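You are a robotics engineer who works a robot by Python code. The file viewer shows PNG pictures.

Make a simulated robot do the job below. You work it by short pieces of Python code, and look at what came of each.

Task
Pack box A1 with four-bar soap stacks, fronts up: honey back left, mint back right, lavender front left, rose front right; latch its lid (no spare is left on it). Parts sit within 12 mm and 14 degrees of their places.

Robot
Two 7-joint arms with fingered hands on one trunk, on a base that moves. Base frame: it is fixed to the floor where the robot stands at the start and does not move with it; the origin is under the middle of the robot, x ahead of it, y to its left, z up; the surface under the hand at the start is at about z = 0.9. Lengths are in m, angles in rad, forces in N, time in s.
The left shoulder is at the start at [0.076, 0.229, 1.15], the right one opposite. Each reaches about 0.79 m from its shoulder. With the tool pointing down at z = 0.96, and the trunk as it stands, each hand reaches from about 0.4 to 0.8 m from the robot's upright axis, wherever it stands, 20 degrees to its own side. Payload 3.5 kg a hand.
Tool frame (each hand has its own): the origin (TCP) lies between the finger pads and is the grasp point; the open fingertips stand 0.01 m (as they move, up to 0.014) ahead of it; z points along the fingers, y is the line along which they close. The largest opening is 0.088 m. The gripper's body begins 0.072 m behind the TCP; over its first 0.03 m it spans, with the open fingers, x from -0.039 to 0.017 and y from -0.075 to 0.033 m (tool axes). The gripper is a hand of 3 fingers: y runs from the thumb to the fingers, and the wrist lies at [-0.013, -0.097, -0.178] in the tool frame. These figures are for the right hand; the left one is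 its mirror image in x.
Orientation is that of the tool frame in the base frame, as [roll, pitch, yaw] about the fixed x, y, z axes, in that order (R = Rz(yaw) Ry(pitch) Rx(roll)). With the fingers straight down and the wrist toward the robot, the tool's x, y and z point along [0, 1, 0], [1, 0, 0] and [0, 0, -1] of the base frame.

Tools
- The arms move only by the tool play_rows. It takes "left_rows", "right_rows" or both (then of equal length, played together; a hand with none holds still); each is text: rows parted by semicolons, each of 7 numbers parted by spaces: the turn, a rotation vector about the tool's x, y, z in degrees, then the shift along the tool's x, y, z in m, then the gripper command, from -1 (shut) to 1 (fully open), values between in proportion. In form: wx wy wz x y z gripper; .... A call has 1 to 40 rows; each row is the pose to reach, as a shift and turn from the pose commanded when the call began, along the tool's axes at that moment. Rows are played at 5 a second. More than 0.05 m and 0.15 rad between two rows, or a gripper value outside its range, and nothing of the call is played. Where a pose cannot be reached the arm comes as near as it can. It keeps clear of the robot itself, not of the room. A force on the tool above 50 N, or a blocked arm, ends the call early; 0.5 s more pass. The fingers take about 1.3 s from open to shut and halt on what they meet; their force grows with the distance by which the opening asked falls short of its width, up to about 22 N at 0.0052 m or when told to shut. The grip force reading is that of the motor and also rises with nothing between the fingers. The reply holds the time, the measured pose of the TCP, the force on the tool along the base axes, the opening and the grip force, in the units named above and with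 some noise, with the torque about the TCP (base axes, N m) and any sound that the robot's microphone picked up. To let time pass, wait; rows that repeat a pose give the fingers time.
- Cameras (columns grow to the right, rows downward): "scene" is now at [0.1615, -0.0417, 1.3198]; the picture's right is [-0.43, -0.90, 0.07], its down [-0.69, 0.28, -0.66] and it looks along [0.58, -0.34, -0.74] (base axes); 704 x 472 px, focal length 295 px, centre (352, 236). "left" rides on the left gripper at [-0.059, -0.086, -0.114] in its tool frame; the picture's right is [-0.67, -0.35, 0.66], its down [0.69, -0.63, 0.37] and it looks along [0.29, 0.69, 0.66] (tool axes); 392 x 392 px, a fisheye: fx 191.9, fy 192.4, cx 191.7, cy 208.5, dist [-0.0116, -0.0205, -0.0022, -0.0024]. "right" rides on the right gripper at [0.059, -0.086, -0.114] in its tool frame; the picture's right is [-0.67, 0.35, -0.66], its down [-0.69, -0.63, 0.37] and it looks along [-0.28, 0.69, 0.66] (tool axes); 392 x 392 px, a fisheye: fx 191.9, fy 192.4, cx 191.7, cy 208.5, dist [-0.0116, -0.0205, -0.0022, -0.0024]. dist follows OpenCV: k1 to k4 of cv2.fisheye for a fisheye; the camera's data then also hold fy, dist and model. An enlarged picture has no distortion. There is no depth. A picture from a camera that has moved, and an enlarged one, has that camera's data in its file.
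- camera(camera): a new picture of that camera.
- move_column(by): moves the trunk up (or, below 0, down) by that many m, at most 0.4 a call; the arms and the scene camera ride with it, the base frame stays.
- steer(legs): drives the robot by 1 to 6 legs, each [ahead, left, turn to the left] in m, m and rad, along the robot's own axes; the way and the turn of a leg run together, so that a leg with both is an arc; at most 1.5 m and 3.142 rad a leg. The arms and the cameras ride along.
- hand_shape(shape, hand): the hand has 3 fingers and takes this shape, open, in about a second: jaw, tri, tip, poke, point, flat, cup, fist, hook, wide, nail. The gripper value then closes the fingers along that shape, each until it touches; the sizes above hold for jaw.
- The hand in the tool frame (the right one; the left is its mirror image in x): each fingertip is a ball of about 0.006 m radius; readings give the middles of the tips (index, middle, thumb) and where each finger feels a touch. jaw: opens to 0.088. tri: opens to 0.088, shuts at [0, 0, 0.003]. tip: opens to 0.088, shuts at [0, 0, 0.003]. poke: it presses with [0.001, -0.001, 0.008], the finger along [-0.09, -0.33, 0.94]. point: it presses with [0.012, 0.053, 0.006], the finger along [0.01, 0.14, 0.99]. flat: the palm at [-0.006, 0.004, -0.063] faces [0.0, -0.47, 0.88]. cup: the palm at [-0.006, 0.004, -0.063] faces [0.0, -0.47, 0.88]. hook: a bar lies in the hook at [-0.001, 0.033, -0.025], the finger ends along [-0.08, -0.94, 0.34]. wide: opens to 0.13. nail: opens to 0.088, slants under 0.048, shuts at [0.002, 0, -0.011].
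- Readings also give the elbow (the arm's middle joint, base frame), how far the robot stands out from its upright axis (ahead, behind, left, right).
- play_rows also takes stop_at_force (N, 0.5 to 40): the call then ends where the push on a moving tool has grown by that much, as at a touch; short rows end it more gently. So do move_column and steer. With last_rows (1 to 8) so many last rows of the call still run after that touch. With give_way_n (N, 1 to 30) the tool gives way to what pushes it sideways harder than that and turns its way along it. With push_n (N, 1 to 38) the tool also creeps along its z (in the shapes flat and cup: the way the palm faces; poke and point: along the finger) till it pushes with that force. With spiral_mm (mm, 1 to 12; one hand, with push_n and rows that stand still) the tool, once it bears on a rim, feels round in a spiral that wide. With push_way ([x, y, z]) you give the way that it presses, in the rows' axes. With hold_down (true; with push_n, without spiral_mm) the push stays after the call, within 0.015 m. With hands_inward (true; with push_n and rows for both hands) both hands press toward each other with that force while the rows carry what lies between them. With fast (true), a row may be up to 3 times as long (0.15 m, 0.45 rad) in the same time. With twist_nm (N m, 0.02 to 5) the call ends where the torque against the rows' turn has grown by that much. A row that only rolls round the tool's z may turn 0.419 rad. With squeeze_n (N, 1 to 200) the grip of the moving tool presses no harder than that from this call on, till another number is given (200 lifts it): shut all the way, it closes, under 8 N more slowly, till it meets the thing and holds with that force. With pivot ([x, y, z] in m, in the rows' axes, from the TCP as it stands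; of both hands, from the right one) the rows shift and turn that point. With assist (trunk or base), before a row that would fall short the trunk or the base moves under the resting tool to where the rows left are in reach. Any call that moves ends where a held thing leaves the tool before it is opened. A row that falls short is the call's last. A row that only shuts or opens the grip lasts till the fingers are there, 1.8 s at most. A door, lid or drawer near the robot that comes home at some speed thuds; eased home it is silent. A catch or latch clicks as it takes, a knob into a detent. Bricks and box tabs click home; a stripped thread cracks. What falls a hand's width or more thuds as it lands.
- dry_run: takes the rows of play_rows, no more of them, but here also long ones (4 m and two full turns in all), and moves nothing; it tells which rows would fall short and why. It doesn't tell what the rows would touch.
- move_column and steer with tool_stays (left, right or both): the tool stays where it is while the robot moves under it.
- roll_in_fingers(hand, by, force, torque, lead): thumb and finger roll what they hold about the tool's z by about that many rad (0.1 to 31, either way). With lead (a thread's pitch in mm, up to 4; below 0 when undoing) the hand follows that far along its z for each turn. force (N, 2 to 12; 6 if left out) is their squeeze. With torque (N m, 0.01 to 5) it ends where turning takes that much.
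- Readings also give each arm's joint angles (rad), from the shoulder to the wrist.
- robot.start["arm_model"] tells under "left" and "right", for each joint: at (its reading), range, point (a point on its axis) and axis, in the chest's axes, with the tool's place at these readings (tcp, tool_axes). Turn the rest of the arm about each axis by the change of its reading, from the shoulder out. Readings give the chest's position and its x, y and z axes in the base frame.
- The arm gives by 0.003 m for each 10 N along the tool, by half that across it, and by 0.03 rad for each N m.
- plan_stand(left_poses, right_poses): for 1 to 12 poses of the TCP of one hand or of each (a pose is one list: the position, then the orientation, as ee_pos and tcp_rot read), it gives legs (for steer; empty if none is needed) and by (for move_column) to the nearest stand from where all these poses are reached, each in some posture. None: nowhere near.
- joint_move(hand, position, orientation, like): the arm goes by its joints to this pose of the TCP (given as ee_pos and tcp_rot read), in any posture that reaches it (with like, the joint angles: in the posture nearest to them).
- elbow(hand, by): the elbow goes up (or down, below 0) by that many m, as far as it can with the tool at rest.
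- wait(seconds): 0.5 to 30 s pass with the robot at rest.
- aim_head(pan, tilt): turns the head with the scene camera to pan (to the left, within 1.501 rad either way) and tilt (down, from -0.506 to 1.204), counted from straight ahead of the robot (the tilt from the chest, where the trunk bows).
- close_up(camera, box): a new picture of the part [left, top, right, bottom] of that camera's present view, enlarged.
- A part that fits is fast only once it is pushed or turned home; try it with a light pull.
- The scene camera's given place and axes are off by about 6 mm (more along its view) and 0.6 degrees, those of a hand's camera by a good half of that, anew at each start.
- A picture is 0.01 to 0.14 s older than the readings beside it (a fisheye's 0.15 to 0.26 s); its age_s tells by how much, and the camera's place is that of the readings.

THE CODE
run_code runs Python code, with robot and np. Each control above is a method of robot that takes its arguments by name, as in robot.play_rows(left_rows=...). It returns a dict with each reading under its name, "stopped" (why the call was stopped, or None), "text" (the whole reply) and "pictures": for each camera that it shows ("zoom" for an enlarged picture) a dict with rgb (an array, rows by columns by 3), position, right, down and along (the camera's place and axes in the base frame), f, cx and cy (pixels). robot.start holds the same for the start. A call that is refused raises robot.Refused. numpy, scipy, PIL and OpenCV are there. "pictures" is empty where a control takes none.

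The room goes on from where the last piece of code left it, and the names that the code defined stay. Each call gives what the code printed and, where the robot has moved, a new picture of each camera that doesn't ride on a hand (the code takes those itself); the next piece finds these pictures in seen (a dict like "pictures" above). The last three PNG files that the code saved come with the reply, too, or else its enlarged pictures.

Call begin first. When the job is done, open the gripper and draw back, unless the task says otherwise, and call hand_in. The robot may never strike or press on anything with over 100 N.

Request:
begin()

```text
The code runs in /workdir/runs/start0.
time_s: 0.0
left_ee_pos: [0.4339, -0.0859, 1.2847]
left_tcp_rot: [-3.14, -0.002, 1.571]
left_contact_force: [-0.5, 0.3, -0.6]
left_wrist_torque: [0.02, 0.01, 0.01]
left_opening: 0.0877
left_grasp_force: 0.0
left_shape: jaw
left_fingertips: [[-0.0055, 0.049, 0.0016], [0.0091, 0.0497, 0.0027], [-0.0002, -0.0503, 0.001]]
left_joint angles: [2.688, 0.553, -1.548, 1.279, 2.508, -1.888, 1.885]
left_elbow: [0.2502, 0.1977, 1.3936]
right_ee_pos: [0.3333, -0.4046, 1.1748]
right_tcp_rot: [-3.142, -0.001, 1.57]
right_contact_force: [0.6, 0.6, 0.4]
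right_wrist_torque: [0.01, -0.01, -0.04]
right_opening: 0.0875
right_grasp_force: 0.0
right_shape: jaw
right_fingertips: [[0.0047, 0.0493, 0.0017], [-0.0092, 0.0509, 0.0034], [0.0, -0.05, 0.0008]]
right_joint angles: [-0.445, 1.642, 1.44, 2.091, 2.473, -2.053, 1.234]
right_elbow: [0.0503, -0.5353, 1.1705]
trunk travel left (down, up): [-0.2, 0.255]
robot x, y, heading: [-0.0028, 0.0005, 0.002]
stands out: [0.498, 0.23, 0.287, 0.608]
chest position: [0.0248, -0.0014, 1.1211]
chest axes: [[0.9849, 0.0003, -0.173], [0.0, 1.0, 0.0019], [0.173, -0.0019, 0.9849]]
head pan, tilt: [-0.45, 0.684]
at 0 s; pictures: scene
```

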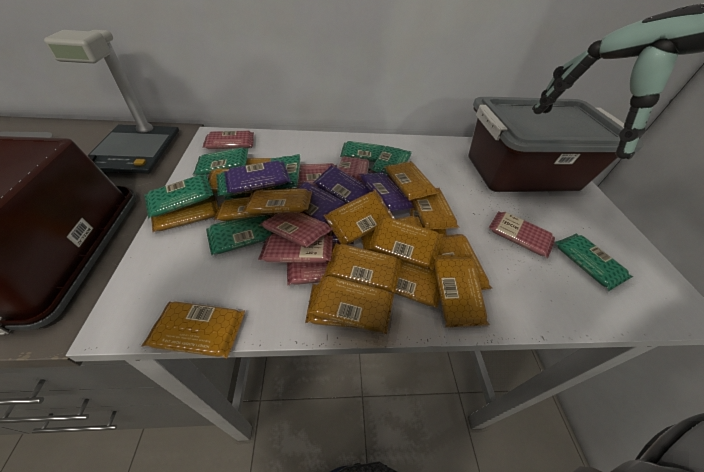

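```python
import numpy as np, json
from PIL import Image
print({k:(v if k!='pictures' else list(v.keys())) for k,v in robot.start.items() if k!='text'})
p=robot.start['pictures']['scene']
print({k:v for k,v in p.items() if k!='rgb'})
a=robot.close_up(camera='scene',box=[440,70,660,220])
b=robot.close_up(camera='scene',box=[130,110,360,290])
c=robot.close_up(camera='scene',box=[280,130,520,340])
```

```text
{'stopped': None, 'time_s': 0.0, 'left_ee_pos': [0.4339, -0.0859, 1.2847], 'left_tcp_rot': [-3.14, -0.002, 1.571], 'left_contact_force': [-0.5, 0.3, -0.6], 'left_wrist_torque': [0.02, 0.01, 0.01], 'left_opening': 0.0877, 'left_grasp_force': 0.0, 'left_shape': 'jaw', 'left_fingertips': [[-0.0055, 0.049, 0.0016], [0.0091, 0.0497, 0.0027], [-0.0002, -0.0503, 0.001]], 'left_joint angles': [2.688, 0.553, -1.548, 1.279, 2.508, -1.888, 1.885], 'left_elbow': [0.2502, 0.1977, 1.3936], 'right_ee_pos': [0.3333, -0.4046, 1.1748], 'right_tcp_rot': [-3.142, -0.001, 1.57], 'right_contact_force': [0.6, 0.6, 0.4], 'right_wrist_torque': [0.01, -0.01, -0.04], 'right_opening': 0.0875, 'right_grasp_force': 0.0, 'right_shape': 'jaw', 'right_fingertips': [[0.0047, 0.0493, 0.0017], [-0.0092, 0.0509, 0.0034], [0.0, -0.05, 0.0008]], 'right_joint angles': [-0.445, 1.642, 1.44, 2.091, 2.473, -2.053, 1.234], 'right_elbow': [0.0503, -0.5353, 1.1705], 'trunk travel left (down, up)': [-0.2, 0.255], 'robot x, y, heading': [-0.0028, 0.0005, 0.002], 'stands out': [0.498, 0.23, 0.287, 0.608], 'chest position': [0.0248, -0.0014, 1.1211], 'chest axes': [[0.9849, 0.0003, -0.173], [0.0, 1.0, 0.0019], [0.173, -0.0019, 0.9849]], 'head pan, tilt': [-0.45, 0.684], 'pictures': ['scene', 'right', 'left'], 'arm_model': {'left': {'at': [2.68711, 0.55292, -1.54828, 1.2802, 2.50839, -1.88932, 1.88496], 'range': [[-1.15192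, 2.96706], [-0.40143, 2.56563], [-2.56563, 2.56563], [0.03491, 2.51327], [-2.86234, 2.86234], [-2.86234, 2.86234], [-3.00197, 3.00197]], 'point': [[0.0374, 0.1751, 0.0005], [0.0461, 0.2314, 0.0366], [0.0843, 0.2299, 0.1184], [0.1761, 0.1977, 0.3077], [0.206, 0.1179, 0.3517], [0.2462, -0.0681, 0.3911], [0.2864, -0.0683, 0.3535]], 'axis': [[0.0003, -0.9559, -0.2937], [-0.8994, -0.1287, 0.4177], [-0.4231, 0.0165, -0.906], [0.9017, 0.1063, -0.4191], [-0.2068, 0.9572, -0.2023], [-0.9274, 0.2667, -0.2622], [-0.7315, 0.0021, 0.6819]], 'slides': [False, False, False, False, False, False, False], 'tcp': [0.3725, -0.0813, 0.2328], 'tool_axes': [[-0.0001, 1.0, -0.0032], [0.9848, 0.0006, 0.1738], [0.1738, -0.0031, -0.9848]]}, 'right': {'at': [-0.44471, 1.64305, 1.44059, 2.09003, 2.474, -2.05338, 1.23465], 'range': [[-1.15192, 2.96706], [-0.40143, 2.56563], [-2.56563, 2.56563], [0.03491, 2.51327], [-2.86234, 2.86234], [-2.86234, 2.86234], [-3.00197, 3.00197]], 'point': [[0.0373, -0.1709, 0.0012], [0.0287, -0.2377, 0.0032], [0.0199, -0.3272, 0.0117], [0.0146, -0.5352, 0.0562], [0.0664, -0.5124, 0.1336], [0.1654, -0.4119, 0.2674], [0.2057, -0.4121, 0.2299]], 'axis': [[-0.001, -0.9548, 0.2973], [-0.9036, 0.1282, 0.4088], [-0.0977, -0.9907, 0.0949], [-0.8417, 0.1331, 0.5232], [0.5094, 0.5166, 0.6882], [0.923, -0.2855, 0.2579], [0.7316, -0.0025, -0.6817]], 'slides': [False, False, False, False, False, False, False], 'tcp': [0.2918, -0.3998, 0.1091], 'tool_axes': [[0.0008, 1.0, -0.0028], [0.9848, -0.0003, 0.174], [0.174, -0.0029, -0.9847]]}}}
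{'position': array([ 0.1615, -0.0417,  1.3198]), 'right': array([-0.4287, -0.9004,  0.0736]), 'down': array([-0.6947,  0.2765, -0.664 ]), 'along': array([ 0.5776, -0.3358, -0.7441]), 'f': 295.1, 'cx': 352.0, 'cy': 236.0, 'age_s': 0.101}
at 0 s; pictures: 002_zoom.png, 003_zoom.png, 004_zoom.png
```

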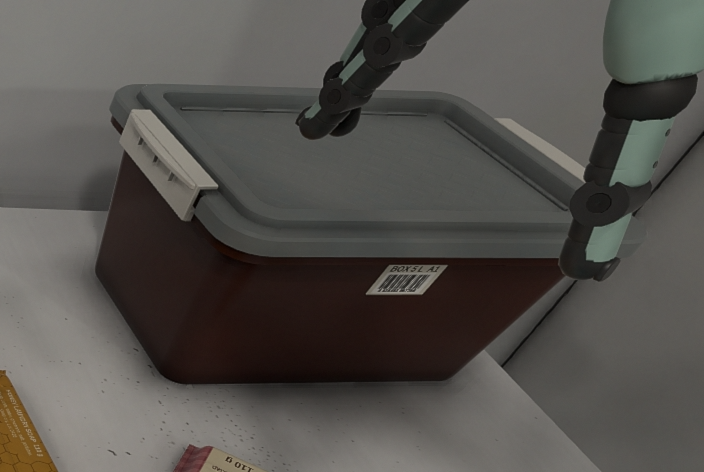

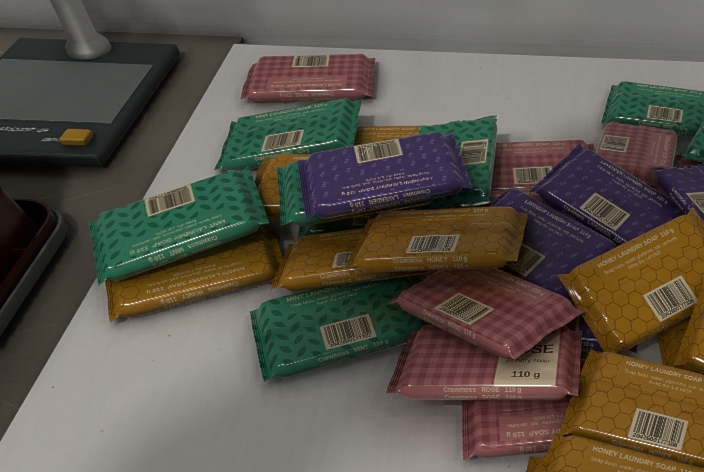

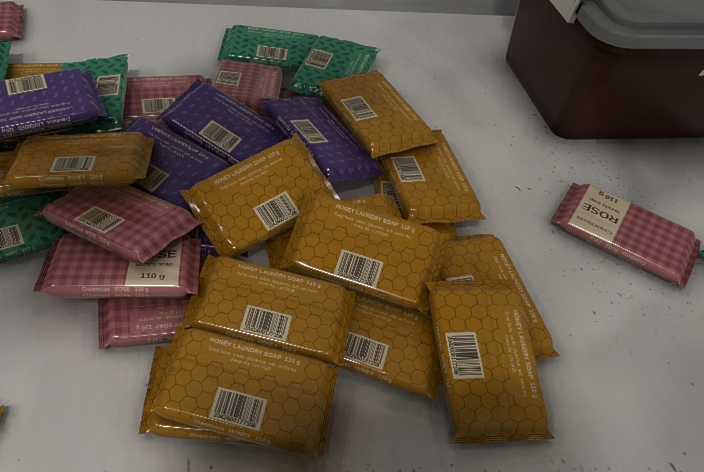

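```python
import cv2, os
def save(img,name):
    Image.fromarray(np.asarray(img).astype(np.uint8)).save(name)
r=robot.aim_head(pan=0.45,tilt=0.684)
print(r['text'])
a=robot.camera(camera='scene')['pictures']['scene']
save(a['rgb'],'a.png')
l=robot.camera(camera='left')['pictures']['left']; rr=robot.camera(camera='right')['pictures']['right']
print({k:v for k,v in l.items() if k!='rgb'})
save(np.hstack([l['rgb'],rr['rgb']]),'b.png')
r=robot.aim_head(pan=-0.9,tilt=0.684)
a=robot.camera(camera='scene')['pictures']['scene']
save(a['rgb'],'c.png')
```

```text
time_s: 1.6
left_ee_pos: [0.4342, -0.086, 1.2848]
left_tcp_rot: [-3.14, -0.004, 1.571]
left_contact_force: [0.6, -0.1, 0.1]
left_wrist_torque: [0.01, 0.01, -0.01]
left_opening: 0.0877
left_grasp_force: 0.1
left_shape: jaw
left_fingertips: [[-0.0055, 0.049, 0.0016], [0.0091, 0.0497, 0.0027], [-0.0002, -0.0503, 0.001]]
left_joint angles: [2.686, 0.552, -1.548, 1.276, 2.51, -1.892, 1.883]
left_elbow: [0.2502, 0.1977, 1.3936]
right_ee_pos: [0.3333, -0.4041, 1.175]
right_tcp_rot: [-3.142, -0.002, 1.57]
right_contact_force: [0.0, 0.6, -0.3]
right_wrist_torque: [0.0, -0.01, -0.03]
right_opening: 0.0875
right_grasp_force: 0.2
right_shape: jaw
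right_fingertips: [[0.0047, 0.0493, 0.0017], [-0.0092, 0.0509, 0.0034], [0.0, -0.05, 0.0008]]
right_joint angles: [-0.445, 1.644, 1.442, 2.089, 2.477, -2.054, 1.237]
right_elbow: [0.0503, -0.5353, 1.1705]
trunk travel left (down, up): [-0.2, 0.255]
robot x, y, heading: [-0.0028, 0.0005, 0.002]
stands out: [0.498, 0.23, 0.288, 0.608]
chest position: [0.0248, -0.0014, 1.1211]
chest axes: [[0.9849, 0.0003, -0.173], [0.0, 1.0, 0.0019], [0.173, -0.0018, 0.9849]]
head pan, tilt: [0.45, 0.684]
{'position': array([ 0.3477, -0.1454,  1.3972]), 'right': array([-0.3489, -0.6693, -0.656 ]), 'down': array([-0.6314,  0.6851, -0.3632]), 'along': array([ 0.6925,  0.2874, -0.6617]), 'f': 191.9, 'cx': 191.7, 'cy': 208.5, 'fy': 192.4, 'dist': array([-0.0116, -0.0205, -0.0022, -0.0024]), 'model': 'fisheye', 'age_s': 0.17}
at 4 s; pictures: scene, a.png, b.png, c.png
```

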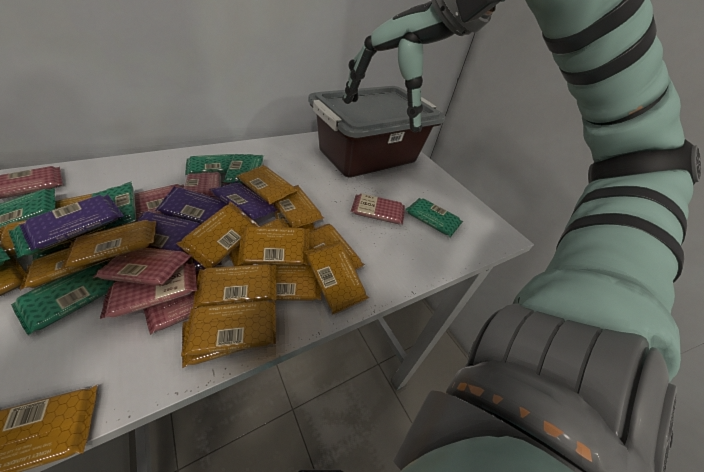

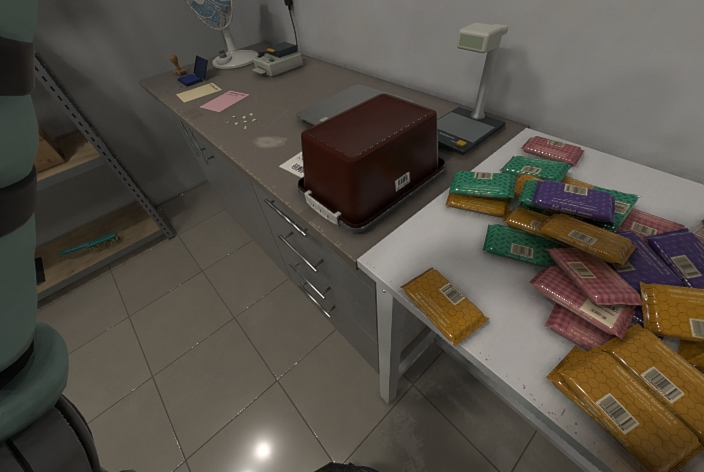

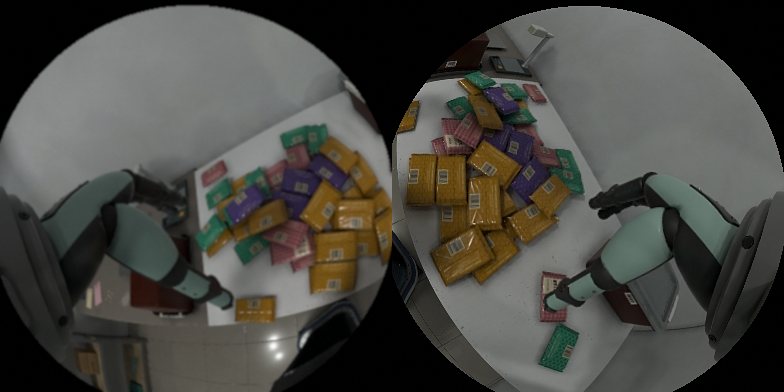

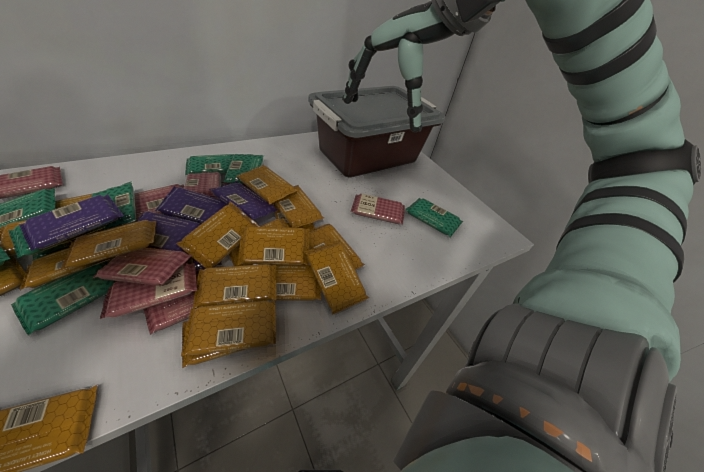

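```python
lib = r'''
import numpy as np, cv2
from PIL import Image, ImageDraw
from scipy.spatial.transform import Rotation as Rot
def save(img,name):
    Image.fromarray(np.asarray(img).astype(np.uint8)).save(name)
def camR(p):
    return np.stack([p['right'],p['down'],p['along']],1)
def ray(p,u,v):
    R=camR(p)
    if p.get('model')=='fisheye':
        K=np.array([[p['f'],0,p['cx']],[0,p['fy'],p['cy']],[0,0,1.]])
        x=(u-p['cx'])/p['f']; y=(v-p['cy'])/p['fy']
        td=np.hypot(x,y); t=td; k=p['dist']
        for i in range(20):
            f=t*(1+k[0]*t**2+k[1]*t**4+k[2]*t**6+k[3]*t**8)-td
            df=1+3*k[0]*t**2+5*k[1]*t**4+7*k[2]*t**6+9*k[3]*t**8
            t-=f/df
        d=np.array([np.sin(t)*x/max(td,1e-9),np.sin(t)*y/max(td,1e-9),np.cos(t)])
    else:
        d=np.array([(u-p['cx'])/p['f'],(v-p['cy'])/p.get('fy',p['f']),1.])
    d=R@d
    return np.array(p['position'],float),d/np.linalg.norm(d)
def hit(p,u,v,z):
    o,d=ray(p,u,v)
    return o+d*(z-o[2])/d[2]
def proj(p,X):
    X=np.asarray(X,float)
    c=(X-p['position'])@camR(p)
    if p.get('model')=='fisheye':
        r=np.hypot(c[...,0],c[...,1]); t=np.arctan2(r,c[...,2]); k=p['dist']
        td=t*(1+k[0]*t**2+k[1]*t**4+k[2]*t**6+k[3]*t**8)
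        td=np.where(t>1.5,10,td)
        s=td/np.maximum(r,1e-9)
        return np.stack([p['cx']+p['f']*c[...,0]*s,p['cy']+p['fy']*c[...,1]*s],-1)
    z=np.where(c[...,2]>1e-3,c[...,2],1e-3)
    return np.stack([p['cx']+p['f']*c[...,0]/z,p['cy']+p.get('fy',p['f'])*c[...,1]/z],-1)
def tri(*obs):
    A=np.zeros((3,3));b=np.zeros(3);rs=[]
    for p,u,v in obs:
        o,d=ray(p,u,v);M=np.eye(3)-np.outer(d,d);A+=M;b+=M@o;rs.append((o,M))
    X=np.linalg.solve(A,b)
    return X,[round(float(np.linalg.norm(M@(X-o))),4) for o,M in rs]
'''
open('lib.py','w').write(lib); exec(lib)
np.set_printoptions(precision=4,suppress=True,linewidth=160)
p=robot.start['pictures']['scene']
for n,(u,v) in dict(FL=(67,356),BL=(200,127),F2=(690,341),Rr=(600,185),boxFL=(490,190),boxFR=(580,190),boxBL=(470,155),h1=(143,346),h2=(228,357),h3=(246,311),h4=(168,301)).items():
    print(n,hit(p,u,v,0.9))
q=seen['scene']
for n,(u,v) in dict(FR=(533,248),BR=(420,150),b=(310,133)).items(): print(n,hit(q,u,v,0.9))
```

```text
FL [0.4358 0.2083 0.9   ]
BL [ 0.9866 -0.0215  0.9   ]
F2 [ 0.0863 -0.6361  0.9   ]
Rr [ 0.4111 -0.8852  0.9   ]
boxFL [ 0.4977 -0.5957  0.9   ]
boxFR [ 0.4166 -0.8145  0.9   ]
boxBL [ 0.6321 -0.6502  0.9   ]
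h1 [0.4118 0.1212 0.9   ]
h2 [0.3511 0.0208 0.9   ]
h3 [ 0.4096 -0.0158  0.9   ]
h4 [0.4717 0.0868 0.9   ]
FR [ 0.053 -0.701  0.9  ]
BR [ 0.4405 -0.8725  0.9   ]
b [ 0.7124 -0.6777  0.9   ]
at 4 s; pictures: none, as the robot has not moved
```

```python
import time
ims=[]
views={}
for i,(pan,tilt) in enumerate([(-1.45,0.6),(-0.4,1.2),(-1.3,1.2)]):
    r=robot.aim_head(pan=pan,tilt=tilt)
    a=robot.camera(camera='scene')['pictures']['scene']; views[i]=a
    save(a['rgb'],f'v{i}.png')
    print(a['position'],a['along'])
robot.aim_head(pan=-0.45,tilt=0.684)
```

```text
[ 0.094  -0.0951  1.3395] [ 0.     -0.8184 -0.5747]
[ 0.1274 -0.025   1.2861] [ 0.1665 -0.1385 -0.9763]
[ 0.0901 -0.0583  1.2926] [-0.0657 -0.3461 -0.9359]
at 10 s; pictures: scene, v0.png, v1.png, v2.png
```

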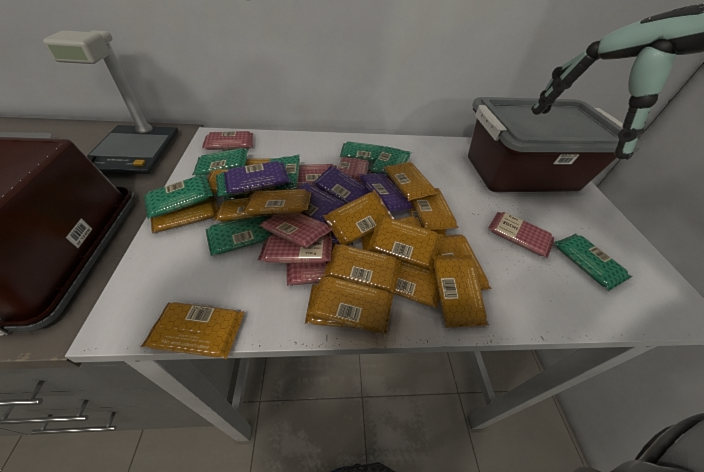

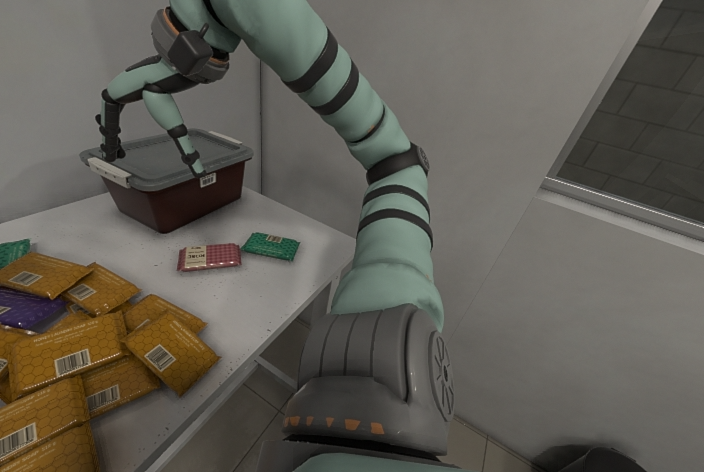

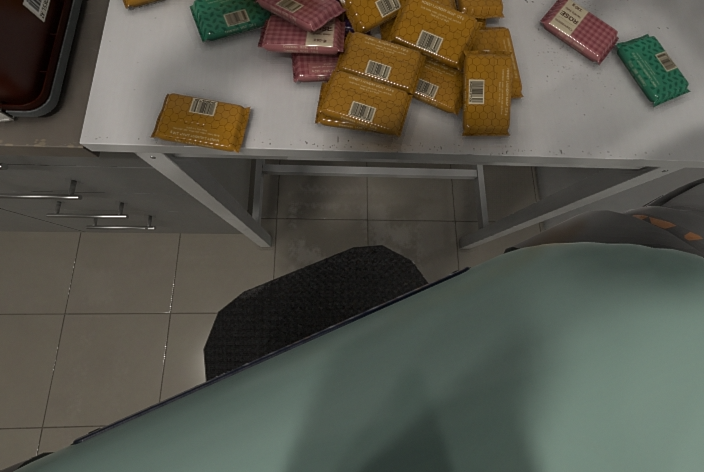

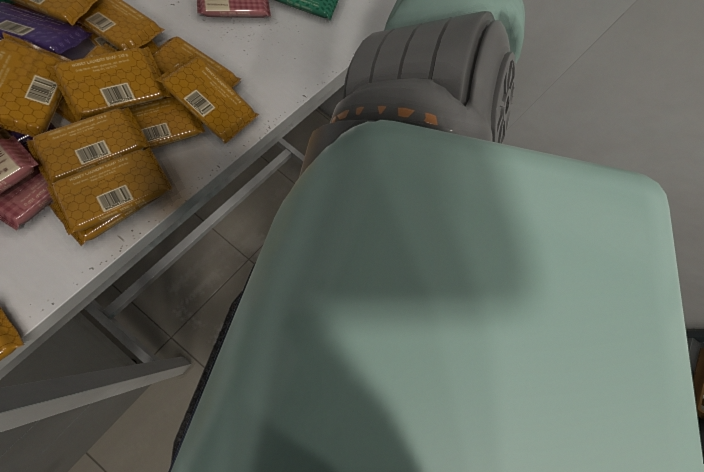

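```python
th=-0.398
nT=np.array([np.cos(th),np.sin(th),0]); lT=np.array([-np.sin(th),np.cos(th),0])
def T(X): X=np.asarray(X); return np.stack([X@nT,X@lT,X[...,2]],-1)
def B(a): a=np.asarray(a,float); return a[...,0:1]*nT+a[...,1:2]*lT+a[...,2:3]*np.array([0,0,1.])
v=views[0]
for uv in [(490,436),(440,410),(530,458)]: print('floor',T(hit(v,*uv,0)))
p=robot.start['pictures']['scene']
for uv in [(540,352),(558,400),(590,468)]: print('floor',T(hit(p,*uv,0)))
v=views[1]
for uv in [(268,247),(462,248),(85,146),(700,168),(380,245),(205,345)]: print('floor',T(hit(v,*uv,0)),T(hit(v,*uv,0.9)))
def ortho(p,z,u0,u1,l0,l1,res=0.001):
    us=np.arange(u1,u0,-res); ls=np.arange(l1,l0,-res)
    L,U=np.meshgrid(ls,us)
    X=B(np.stack([U,L,np.full_like(U,z)],-1))
    uv=proj(p,X).astype(np.float32)
    return cv2.remap(p['rgb'],uv[...,0],uv[...,1],cv2.INTER_CUBIC)
save(ortho(p,0.92,0.25,1.0,-0.7,0.45),'o.png')
rr=robot.start['pictures']['right']; 
print(tri((p,67,356),(views[1],84,146)))
```

```text
floor [-0.3429 -0.9395  0.    ]
floor [-0.1187 -0.9165  0.    ]
floor [-0.5099 -0.9516  0.    ]
floor [ 0.6324 -0.9758  0.    ]
floor [ 0.4322 -0.9567  0.    ]
floor [ 0.2062 -0.9606  0.    ]
floor [0.3445 0.3088 0.    ] [0.1924 0.1111 0.9   ]
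floor [ 0.3535 -0.5574  0.    ] [ 0.1951 -0.1489  0.9   ]
floor [0.7903 1.144  0.    ] [0.3262 0.3619 0.9   ]
floor [ 0.7884 -1.8399  0.    ] [ 0.3257 -0.5339  0.9   ]
floor [ 0.3613 -0.1823  0.    ] [ 0.1974 -0.0363  0.9   ]
floor [-0.0583  0.5328  0.    ] [0.0715 0.1784 0.9   ]
(array([0.4127, 0.1871, 0.9354]), [0.0001, 0.0001])
at 10 s; pictures: o.png
```

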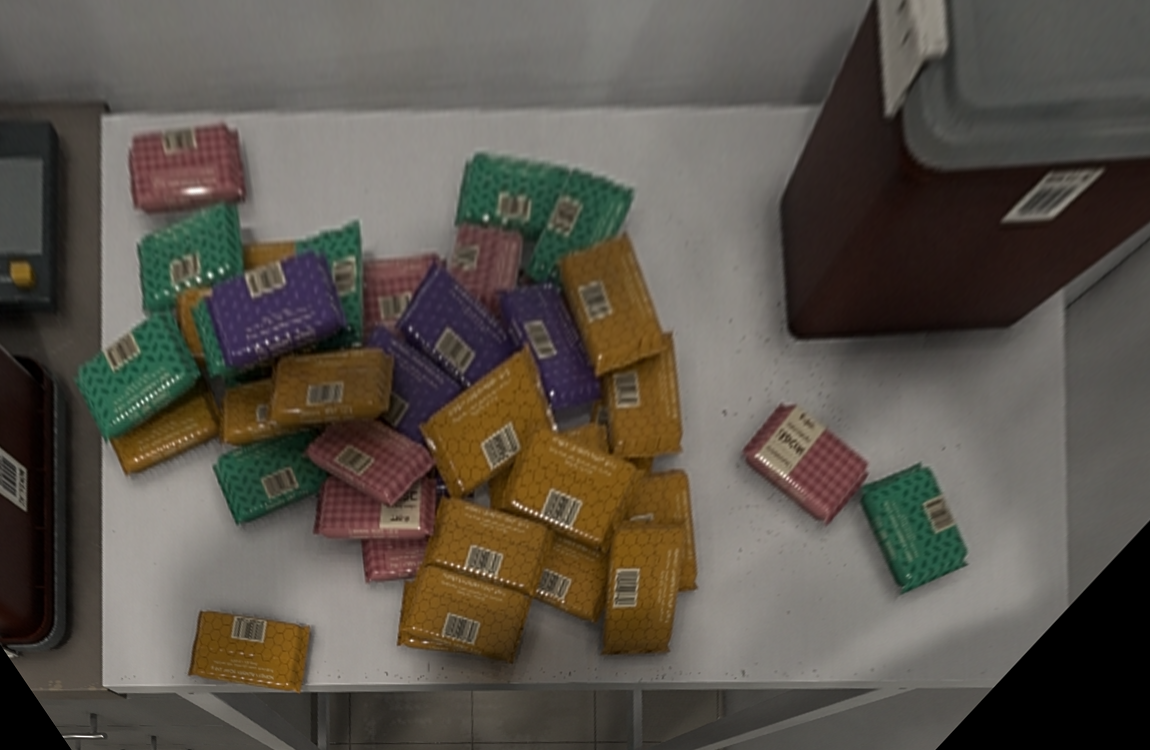

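```python
lib2 = r'''
AM=robot.start['arm_model']
ST={'r':None}
GRIP=globals().get('GRIP',{'left':1.0,'right':1.0})
def upd(r):
    if 'left_ee_pos' in r: ST['r']=r
    return r
def E2R(e): return Rot.from_euler('xyz',e).as_matrix()
def R2E(R): return [float(x) for x in Rot.from_matrix(R).as_euler('xyz')]
def pose(h,r=None):
    r=r or ST['r']; return np.array(r[h+'_ee_pos'],float),E2R(r[h+'_tcp_rot'])
def joints(h): return np.array(ST['r'][h+'_joint angles'])
def chest(r=None):
    r=r or ST['r']; return np.array(r['chest position']),np.array(r['chest axes']).T
def rv(a): return Rot.from_rotvec(a).as_matrix()
def fk(h,q,ch=None,full=False):
    m=AM[h]; R=np.eye(3); t=np.zeros(3); P=[];A=[]
    for i in range(7):
        a=np.array(m['axis'][i]); a=a/np.linalg.norm(a); p=np.array(m['point'][i])
        P.append(R@p+t); A.append(R@a)
        d=q[i]-m['at'][i]; K=np.array([[0,-a[2],a[1]],[a[2],0,-a[0]],[-a[1],a[0],0]])
        Ri=np.eye(3)+np.sin(d)*K+(1-np.cos(d))*K@K
        t=t+R@(p-Ri@p); R=R@Ri
    x=R@np.array(m['tcp'])+t; Rt=R@np.array(m['tool_axes']).T
    c,C=ch if ch is not None else chest()
    x=C@x+c; Rt=C@Rt
    if full: return x,Rt,np.array(P)@C.T+c,np.array(A)@C.T
    return x,Rt
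def ik(h,x,R,q0,ch=None,it=120,qref=None,mg=0.05):
    rg=np.array(AM[h]['range']); q=np.array(q0,float)
    for k in range(it):
        xx,RR,P,A=fk(h,q,ch,True)
        e=np.r_[x-xx,0.3*Rot.from_matrix(R@RR.T).as_rotvec()]
        if np.linalg.norm(e)<3e-4 and (qref is None or k>25): break
        J=np.vstack([np.cross(A,xx-P).T,0.3*A.T])
        Ji=J.T@np.linalg.inv(J@J.T+1e-3*np.eye(6))
        dq=Ji@e
        if qref is not None and k<25: dq+=0.2*(np.eye(7)-Ji@J)@(qref-q)
        dq*=min(1,0.3/max(1e-9,np.abs(dq).max()))
        q=np.clip(q+dq,rg[:,0]+mg,rg[:,1]-mg)
    return q,float(np.linalg.norm(e))
RT=np.stack([nT,lT,[0,0,1.]],1)
def Rdown(yaw_deg=0,pitch=0,roll=0):
    # yaw: direction of tool y in the table frame; pitch about tool y; roll about tool x
    R0=np.array([[0,1,0],[1,0,0],[0,0,-1.]]).T
    return RT@rv([0,0,np.radians(yaw_deg)])@R0@rv([0,np.radians(pitch),0])@rv([np.radians(roll),0,0])
def gcmd(w,mx=0.088): return float(np.clip(2*w/mx-1,-1,1))
def mkrows(h,way,step=0.03,astep=0.12,n=None,ease=True):
    x0,R0=pose(h); rows=[]; xp,Rp=x0,R0; gp=GRIP[h]
    for wi,(x,R,g) in enumerate(way):
        x=xp if x is None else np.asarray(x,float); R=Rp if R is None else R; g=gp if g is None else g
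        w=Rot.from_matrix(Rp.T@R).as_rotvec()
        k=n[wi] if n is not None else nrows(xp,Rp,x,R,step,astep)
        for i in range(1,k+1):
            s=i/k
            xi=xp+(x-xp)*s; Ri=Rp@rv(w*s)
            rows.append(np.r_[np.degrees(Rot.from_matrix(R0.T@Ri).as_rotvec()),R0.T@(xi-x0),g])
        xp,Rp,gp=x,R,g
    return rows
def nrows(xp,Rp,x,R,step,astep):
    return max(1,int(np.ceil(max(np.linalg.norm(x-xp)/step,Rot.from_matrix(Rp.T@R).magnitude()/astep))))
def txt(rows): return '; '.join(' '.join('%.5f'%v for v in r) for r in rows)
def show(r=None,hs=('left','right')):
    r=r or ST['r']
    for h in hs:
        x,R=pose(h,r); Rt=RT.T@R
        print(h[0],'T',T(x),'y',Rt[:,1].round(3),'z',Rt[:,2].round(3),'F',(RT.T@np.array(r[h+'_contact_force'])).round(1),'op',r[h+'_opening'],'gf',r[h+'_grasp_force'])
def extra(r):
    ls=[l for l in r['text'].split('\n') if not l.startswith(('left_','right_','time_s','trunk travel','robot x','stands out','chest','head pan'))]
    ls+=[l for l in r['text'].split('\n') if 'touch' in l and l.startswith(('left_','right_')) and VERB]
    if r.get('stopped'): print('STOPPED:',r['stopped'])
    ls=[l for l in ls if l.strip() and (not r.get('stopped') or r['stopped'] not in l)]
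    if ls: print(' | '.join(ls))
VERB=False
def go(h,way,step=0.03,astep=0.12,hold=0,**kw):
    if isinstance(way,tuple): way=[way]
    rows=mkrows(h,way,step,astep); rows+= [rows[-1]]*hold
    assert len(rows)<=40,len(rows)
    r=upd(robot.play_rows(**{h+'_rows':txt(rows)},**kw)); GRIP[h]=float(rows[-1][6]); extra(r)
    return r
def dry(h,way,step=0.04,astep=0.14):
    if isinstance(way,tuple): way=[way]
    rows=mkrows(h,way,step,astep)
    r=robot.dry_run(**{h+'_rows':txt(rows)}); return r['text']
def jm(h,x,R,like=None):
    kw={} if like is None else {'like':[float(v) for v in like]}
    r=upd(robot.joint_move(hand=h,position=[float(v) for v in x],orientation=R2E(R),**kw)); extra(r); return r
def grip(h,g,n=2,**kw):
    r=upd(robot.play_rows(**{h+'_rows':'; '.join(['0 0 0 0 0 0 %.4f'%g]*n)},**kw)); GRIP[h]=g; extra(r); return r
def cam(c='scene'): return robot.camera(camera=c)['pictures'][c]
def zoom(c,box): return robot.close_up(camera=c,box=[int(round(v)) for v in box])['pictures']['zoom']
def zoomat(c,X,half,p=None):
    p=p or cam(c); u,v=proj(p,X); H,W=p['rgb'].shape[:2]
    hv=half*H/W
    u=np.clip(u,half,W-half); v=np.clip(v,hv,H-hv)
    return zoom(c,[u-half,v-hv,u+half,v+hv])
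def rpose():
    x,y,hd=ST['r']['robot x, y, heading']; return T(np.array([x,y,0.]))[:2],hd-th
def look(X):
    c,C=chest(); hd=ST['r']['robot x, y, heading'][2]
    hp=c+C@np.array([0.03,0,0.23])
    d=C.T@(np.asarray(X)-hp)
    pan=np.arctan2(d[1],d[0]); tilt=np.arctan2(-d[2],np.hypot(d[0],d[1]))
    return upd(robot.aim_head(pan=float(np.clip(pan,-1.5,1.5)),tilt=float(np.clip(tilt,-0.5,1.2))))
def drive(u,l,hd=0,**kw):
    p,h0=rpose(); d=np.array([u,l])-p; legs=[]
    if abs(hd-h0)>0.004: legs.append([0,0,float(hd-h0)]); h0=hd
    a=d[0]*np.cos(h0)+d[1]*np.sin(h0); b=-d[0]*np.sin(h0)+d[1]*np.cos(h0)
    if np.hypot(a,b)>0.003: legs.append([float(a),float(b),0])
    if not legs: return
    r=upd(robot.steer(legs=legs,**kw)); extra(r); print('robot',rpose(),r['stands out']); return r
'''
open('lib2.py','w').write(lib2); exec(lib2)
r=upd(robot.wait(seconds=0.5)); show()
for h in ('left','right'):
    x,R,P,A=fk(h,joints(h),full=True); print(h,x,pose(h)[0]); print(P)
    print('tool frame', (P-x)@R, A@R)
# mirrored posture for the left
qr=joints('right')
xr,Rr=pose('right'); 
for s in [(1,1,-1,1,-1,-1,-1),(1,1,-1,1,-1,1,-1),(1,1,1,1,1,1,1),(1,1,-1,1,1,1,1)]:
    print(s,fk('left',qr*np.array(s)))
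```

```text
l T [0.4336 0.089  1.2848] y [ 0.922  0.388 -0.002] z [-0.003  0.003 -1.   ] F [ 0.4 -0.   0.5] op 0.0877 gf 0.1
r T [ 0.4649 -0.2433  1.1755] y [0.922 0.387 0.   ] z [-0.     0.002 -1.   ] F [-0.1  0.2 -0.6] op 0.0875 gf 0.1
left [ 0.432  -0.0831  1.2855] [ 0.4342 -0.086   1.2848]
[[ 0.0616  0.1737  1.1155]
 [ 0.0765  0.2299  1.1496]
 [ 0.1283  0.2282  1.2235]
 [ 0.2517  0.1955  1.3938]
 [ 0.2888  0.1157  1.4319]
 [ 0.3354 -0.0702  1.4636]
 [ 0.3684 -0.0704  1.4195]]
tool frame [[ 0.2569 -0.3702  0.1704]
 [ 0.3131 -0.3555  0.1362]
 [ 0.3114 -0.3037  0.0622]
 [ 0.2785 -0.1806 -0.1083]
 [ 0.1987 -0.1435 -0.1463]
 [ 0.0127 -0.0969 -0.1779]
 [ 0.0126 -0.0638 -0.1339]] [[-0.9551 -0.0497  0.2921]
 [-0.1308 -0.8137 -0.5663]
 [ 0.0195 -0.5732  0.8192]
 [ 0.1081  0.8158  0.5681]
 [ 0.9573 -0.2397  0.162 ]
 [ 0.2661 -0.9591  0.0965]
 [-0.     -0.6018 -0.7986]]
right [ 0.3308 -0.4008  1.1777] [ 0.3343 -0.4045  1.1755]
[[ 0.0616 -0.1723  1.1155]
 [ 0.0535 -0.2391  1.1188]
 [ 0.0464 -0.3286  1.1286]
 [ 0.0489 -0.5367  1.1732]
 [ 0.1133 -0.514   1.2406]
 [ 0.2338 -0.4137  1.3555]
 [ 0.267  -0.4137  1.3116]]
tool frame [[ 0.2283 -0.2693  0.0625]
 [ 0.1615 -0.2774  0.059 ]
 [ 0.072  -0.2845  0.0491]
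 [-0.136  -0.2818  0.0042]
 [-0.1132 -0.2174 -0.0631]
 [-0.0126 -0.0969 -0.1778]
 [-0.0127 -0.0638 -0.1339]] [[-0.9549  0.0511 -0.2926]
 [ 0.1276 -0.8189 -0.5595]
 [-0.9907 -0.0787 -0.1109]
 [ 0.1326 -0.7391 -0.6604]
 [ 0.5167  0.6201 -0.5902]
 [-0.2836  0.9545 -0.0929]
 [-0.      0.6019  0.7986]]
(1, 1, -1, 1, -1, -1, -1) (array([-0.2866,  0.4467,  0.9466]), array([[ 0.3182, -0.2701, -0.9087],
       [-0.5435,  0.7335, -0.4082],
       [ 0.7768,  0.6237,  0.0866]]))
(1, 1, -1, 1, -1, 1, -1) (array([-0.0617,  0.2694,  0.9829]), array([[ 0.0027,  0.9445, -0.3285],
       [-0.4567, -0.2911, -0.8407],
       [-0.8896,  0.1523,  0.4305]]))
(1, 1, 1, 1, 1, 1, 1) (array([0.3308, 0.4024, 1.1776]), array([[-0.0006,  1.    ,  0.0005],
       [ 1.    ,  0.0005, -0.0016],
       [-0.0017,  0.0005, -1.    ]]))
(1, 1, -1, 1, 1, 1, 1) (array([-0.2269,  0.3752,  1.0195]), array([[-0.1821, -0.9546, -0.2356],
       [ 0.9639, -0.126 , -0.2345],
       [ 0.1942, -0.2698,  0.9432]]))
at 10 s; pictures: scene
```

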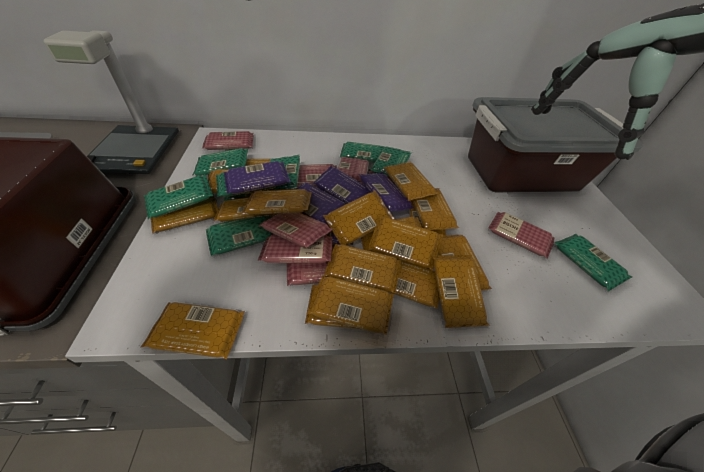

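```python
r=jm('left',np.array([0.333,0.36,1.22]),E2R([-3.1416,0,1.571]),like=qr)
show(); print(joints('left'),r['left_elbow'],r['stands out'],r['chest position'])
l=cam('left'); rr=cam('right')
save(cv2.resize(np.hstack([l['rgb'],rr['rgb']]),None,fx=1.7,fy=1.7,interpolation=cv2.INTER_CUBIC),'b.png')
```

```text
l T [0.1679 0.4611 1.2197] y [0.92  0.391 0.002] z [ 0.     0.003 -1.   ] F [0.4 0.1 0.3] op 0.0879 gf 0.0
r T [ 0.463  -0.2436  1.1761] y [0.922 0.387 0.   ] z [-0.     0.002 -1.   ] F [ 0.3 -0.5  0.5] op 0.0875 gf 0.1
[-0.415  1.81   1.51   2.035  2.59  -2.133  1.408] [0.0778, 0.527, 1.2174] [0.397, 0.23, 0.596, 0.606] [0.0233, -0.0001, 1.1231]
at 15 s; pictures: scene, b.png
```

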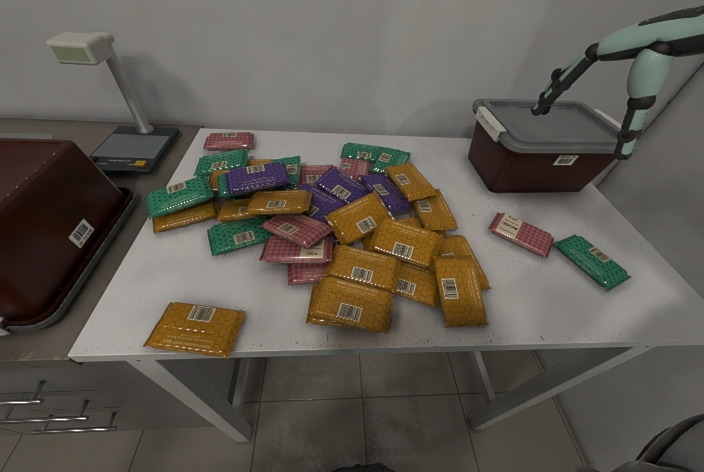

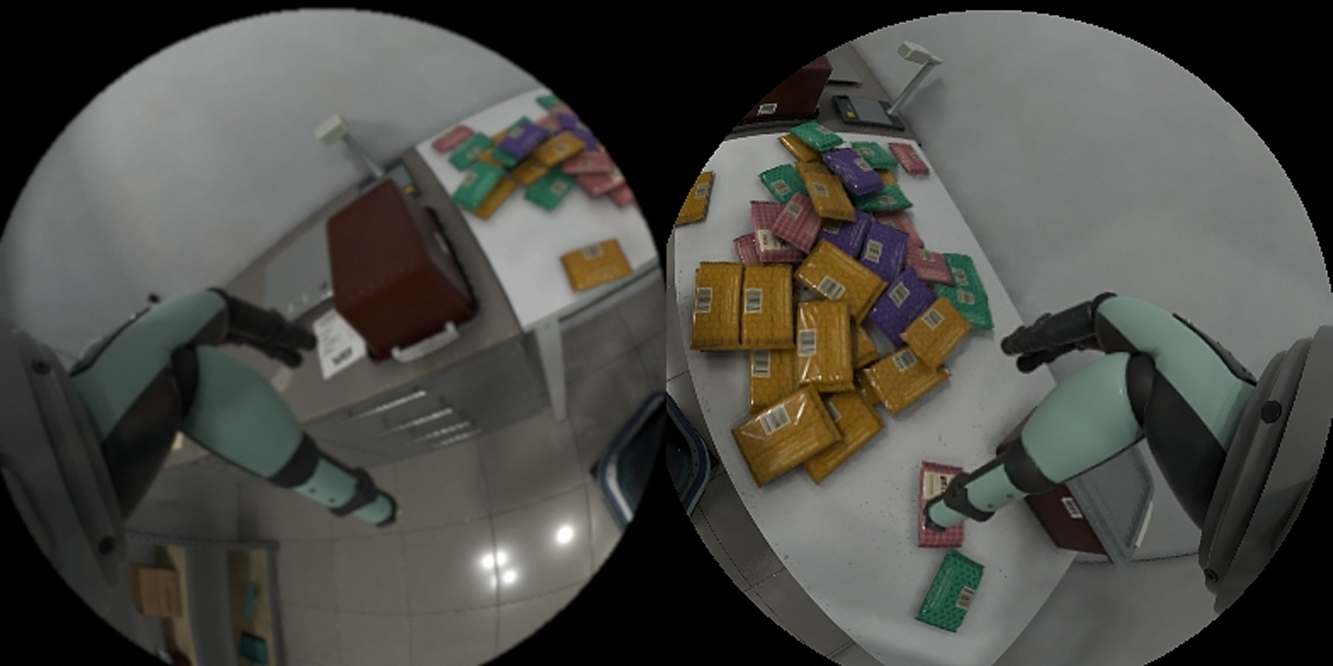

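```python
x,R=pose('left')
Rn=rv([0,0,np.radians(-75)])@R
print(dry('left',(x+np.array([0,-0.03,0]),Rn,None))[:400])
go('left',(x+np.array([0,-0.03,0]),Rn,None)); show()
l=cam('left'); save(cv2.resize(l['rgb'],None,fx=2,fy=2,interpolation=cv2.INTER_CUBIC),'b.png')
z=zoom('scene',[50,205,130,260]); save(z['rgb'],'c.png')
```

```text
left hand would fall short: row 7, 8, 9, 10 (row 7: joint 5 at its end (1 is at the shoulder); short by 0.003 m and 0.122 rad; another posture of the arm reaches the last pose; with assist the robot looks for a place from which the rows are in reach)
left fingertips at the last pose, as now bent (base frame): [[0.341, 0.281, 1.218], [0.355, 0.284, 1.217], [0.32, 0.378, 1.219]]
left hand out of reach, approached as far as the arm can: row 8 (row 8: joint 5 at its end (1 is at the shoulder); short by 0.003 m and 0.157 rad) | left joints allow a turn about the tool's z of: [0.0, -1.396]
l T [0.1736 0.4438 1.2208] y [ 0.919 -0.395  0.001] z [ 0.001 -0.    -1.   ] F [-0.4 -0.6  0.6] op 0.0879 gf 0.1
r T [ 0.4629 -0.2439  1.1762] y [0.922 0.387 0.   ] z [-0.     0.002 -1.   ] F [-0.8  0.9  0. ] op 0.0875 gf 0.0
at 17 s; pictures: scene, b.png, c.png
```

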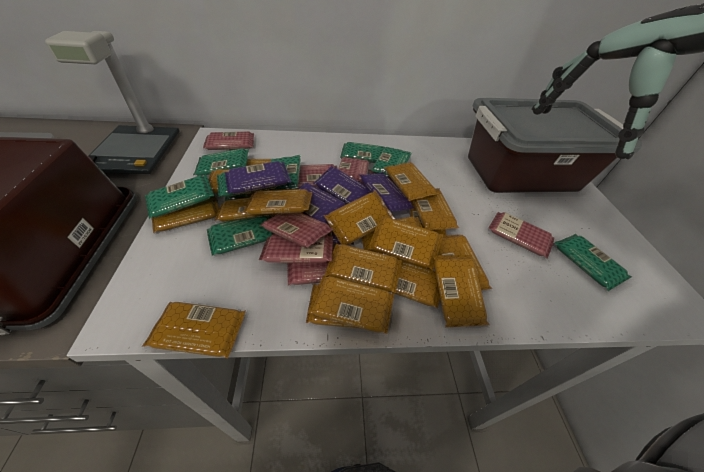

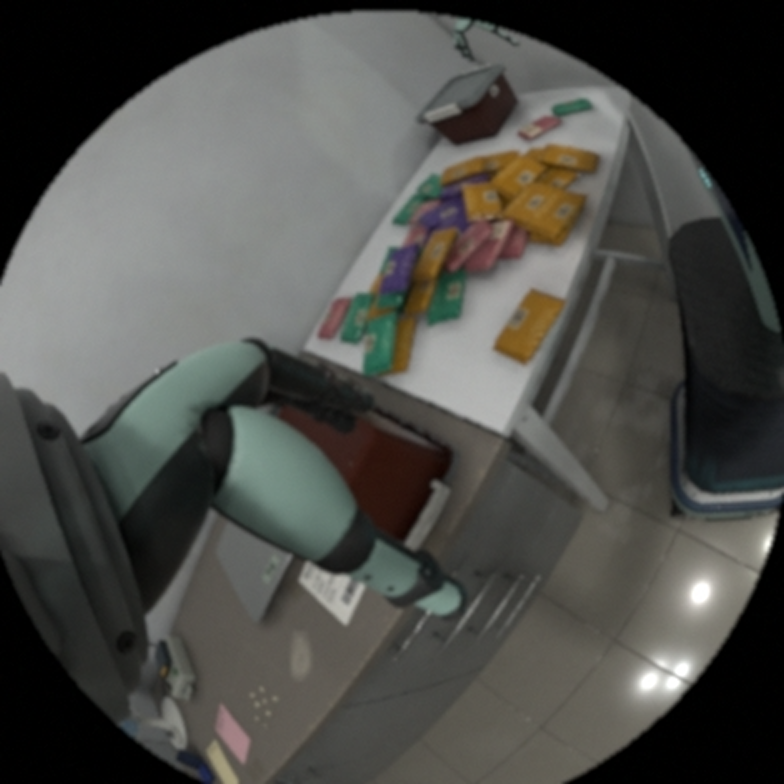

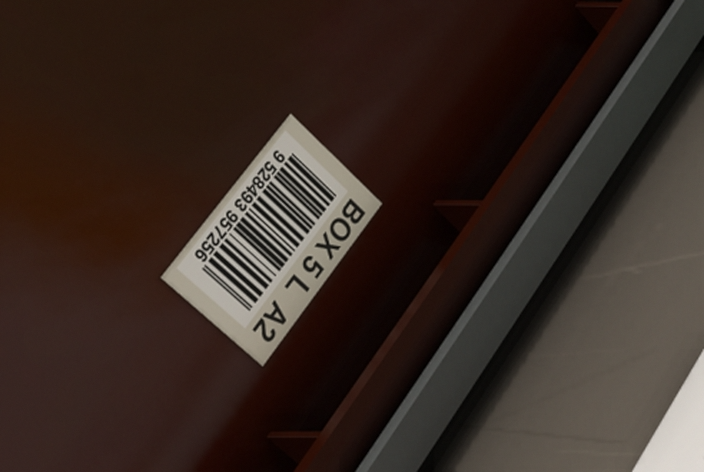

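```python
for uv in [(335,118),(345,111),(358,109),(345,190),(338,195),(336,250),(342,257)]:
    o,d=ray(l,*uv); print(uv,[ (hit(l,*uv,z)).round(3) for z in (0.0,0.2,0.7,0.8,0.9)])
v=views[1]
for uv in [(380,245),(352,248),(217,312),(205,345),(413,262)]:
    print(uv,[ (hit(v,*uv,z)).round(3) for z in (0.2,0.7,0.8,0.9)])
print(robot.plan_stand(right_poses=[list(B([0.77,-0.47,0.93]))+R2E(Rdown())]))
```

```text
(335, 118) [array([ 0.073, -1.021,  0.   ]), array([ 0.096, -0.813,  0.2  ]), array([ 0.155, -0.295,  0.7  ]), array([ 0.167, -0.191,  0.8  ]), array([ 0.179, -0.087,  0.9  ])]
(345, 111) [array([-0.069, -1.1  ,  0.   ]), array([-0.024, -0.88 ,  0.2  ]), array([ 0.088, -0.332,  0.7  ]), array([ 0.111, -0.222,  0.8  ]), array([ 0.133, -0.113,  0.9  ])]
(358, 109) [array([-0.238, -1.113,  0.   ]), array([-0.168, -0.892,  0.2  ]), array([ 0.008, -0.338,  0.7  ]), array([ 0.043, -0.228,  0.8  ]), array([ 0.078, -0.117,  0.9  ])]
(345, 190) [array([ 0.139, -0.295,  0.   ]), array([ 0.153, -0.197,  0.2  ]), array([0.187, 0.05 , 0.7  ]), array([0.194, 0.099, 0.8  ]), array([0.201, 0.149, 0.9  ])]
(338, 195) [array([ 0.201, -0.261,  0.   ]), array([ 0.206, -0.167,  0.2  ]), array([0.216, 0.066, 0.7  ]), array([0.219, 0.113, 0.8  ]), array([0.221, 0.16 , 0.9  ])]
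(336, 250) [array([0.224, 0.126, 0.   ]), array([0.225, 0.162, 0.2  ]), array([0.227, 0.25 , 0.7  ]), array([0.227, 0.268, 0.8  ]), array([0.228, 0.286, 0.9  ])]
(342, 257) [array([0.175, 0.173, 0.   ]), array([0.183, 0.201, 0.2  ]), array([0.204, 0.272, 0.7  ]), array([0.208, 0.286, 0.8  ]), array([0.212, 0.301, 0.9  ])]
(380, 245) [array([ 0.241, -0.264,  0.2  ]), array([ 0.189, -0.154,  0.7  ]), array([ 0.178, -0.132,  0.8  ]), array([ 0.168, -0.11 ,  0.9  ])]
(352, 248) [array([ 0.27 , -0.161,  0.2  ]), array([ 0.205, -0.099,  0.7  ]), array([ 0.191, -0.086,  0.8  ]), array([ 0.178, -0.074,  0.9  ])]
(217, 312) [array([0.238, 0.361, 0.2  ]), array([0.187, 0.183, 0.7  ]), array([0.177, 0.148, 0.8  ]), array([0.167, 0.112, 0.9  ])]
(205, 345) [array([0.149, 0.43 , 0.2  ]), array([0.139, 0.22 , 0.7  ]), array([0.137, 0.179, 0.8  ]), array([0.135, 0.137, 0.9  ])]
(413, 262) [array([ 0.136, -0.354,  0.2  ]), array([ 0.132, -0.202,  0.7  ]), array([ 0.131, -0.172,  0.8  ]), array([ 0.13 , -0.142,  0.9  ])]
{'stopped': None, 'text': 'legs: [[0.075, -0.15, 0.0]]\nby: 0.0', 'legs': [[0.075, -0.15, 0.0]], 'by': 0.0, 'pictures': {}}
at 17 s; pictures: scene
```

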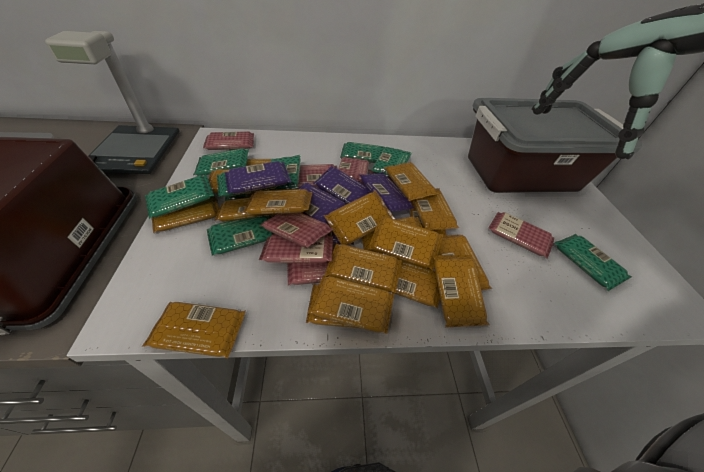

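```python
lib3=r'''
def mosaic(c='scene',k=3,box=None):
    p=cam(c); H,W=p['rgb'].shape[:2]
    big=cv2.resize(p['rgb'],(W*k,H*k),interpolation=cv2.INTER_CUBIC)
    q=dict(p); q['f']=p['f']*k; q['cx']=p['cx']*k+OFF*(k-1); q['cy']=p['cy']*k+OFF*(k-1)
    tw,thh=W//k,H//k
    box=box or [0,0,W,H]
    us=np.arange(box[0],box[2],tw-4); vs=np.arange(box[1],box[3],thh-4)
    for u in us:
        for v in vs:
            u0=int(min(u,W-tw)); v0=int(min(v,H-thh))
            z=zoom(c,[u0,v0,u0+tw,v0+thh])
            Kz=np.array([[z['f'],0,z['cx']],[0,z['f'],z['cy']],[0,0,1]]); Kq=np.array([[q['f'],0,q['cx']],[0,q['f'],q['cy']],[0,0,1]])
            Hm=Kq@camR(q).T@camR(z)@np.linalg.inv(Kz)
            w=cv2.warpPerspective(z['rgb'],Hm,(W*k,H*k),flags=cv2.INTER_CUBIC)
            m=np.zeros(z['rgb'].shape[:2],np.uint8); m[3:-3,3:-3]=255
            m=cv2.warpPerspective(m,Hm,(W*k,H*k),flags=cv2.INTER_NEAREST)>0
            big[m]=w[m]
    q['rgb']=big
    return q
OFF=0.0
def bright(im,g=0.7):
    return (255*(np.asarray(im)/255.)**g).astype(np.uint8)
def ortho(p,z,u0,u1,l0,l1,res=0.001,grid=None):
    us=np.arange(u1,u0,-res); ls=np.arange(l1,l0,-res)
    L,U=np.meshgrid(ls,us)
    X=B(np.stack([U,L,np.full_like(U,z)],-1))
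    uv=proj(p,X).astype(np.float32)
    im=cv2.remap(p['rgb'],uv[...,0],uv[...,1],cv2.INTER_CUBIC)
    if grid:
        im=im.copy()
        for u in np.arange(np.ceil(u0/grid)*grid,u1,grid):
            y=int(round((u1-u)/res)); cv2.line(im,(0,y),(12,y),(255,255,0),1); cv2.putText(im,'%.2f'%u,(13,y+4),0,0.4,(255,255,0),1)
            for l in np.arange(np.ceil(l0/grid)*grid,l1,grid):
                x=int(round((l1-l)/res)); cv2.drawMarker(im,(x,y),(255,255,255),cv2.MARKER_CROSS,5,1)
        for l in np.arange(np.ceil(l0/grid)*grid,l1,grid):
            x=int(round((l1-l)/res)); cv2.line(im,(x,0),(x,10),(255,255,0),1); cv2.putText(im,'%.2f'%l,(x-16,24),0,0.4,(255,255,0),1)
    return im
'''
open('lib3.py','w').write(lib3); exec(lib3)
z=zoom('scene',[100,100,334,257]); print({k:v for k,v in z.items() if k!='rgb'},z['rgb'].shape)
t0=time.time(); M0=mosaic(); print(time.time()-t0)
x,R=pose('left'); go('left',(np.array([0.333,0.36,1.22]),E2R([-3.1416,0,1.571]),None))
drive(0.05,-0.15,0); show()
look(B([0.65,-0.15,0.9]))
M1=mosaic()
save(M0['rgb'][300:1150,380:1950],'m0.png'); save(M1['rgb'],'m1.png')
```

```text
{'position': array([ 0.1601, -0.0398,  1.3205]), 'right': array([-0.43  , -0.8997,  0.0747]), 'down': array([-0.6926,  0.2757, -0.6665]), 'along': array([ 0.5791, -0.3383, -0.7417]), 'f': 887.1, 'cx': 757.9, 'cy': 408.9, 'age_s': 0.102} (472, 704, 3)
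12.407953262329102
left joints allow a turn about the tool's z of: [0.698, -0.698]
robot (array([ 0.0548, -0.1536]), 0.017000000000000015) [0.398, 0.256, 0.594, 0.607]
l T [0.3832 0.2142 1.2189] y [1.    0.015 0.006] z [ 0.006  0.001 -1.   ] F [-0.2  0.  -0.4] op 0.0879 gf 0.0
r T [ 0.3941 -0.5478  1.1751] y [ 1.     0.017 -0.002] z [-0.002  0.003 -1.   ] F [-0.4  0.5 -0.2] op 0.0875 gf 0.1
at 23 s; pictures: scene, m0.png
```

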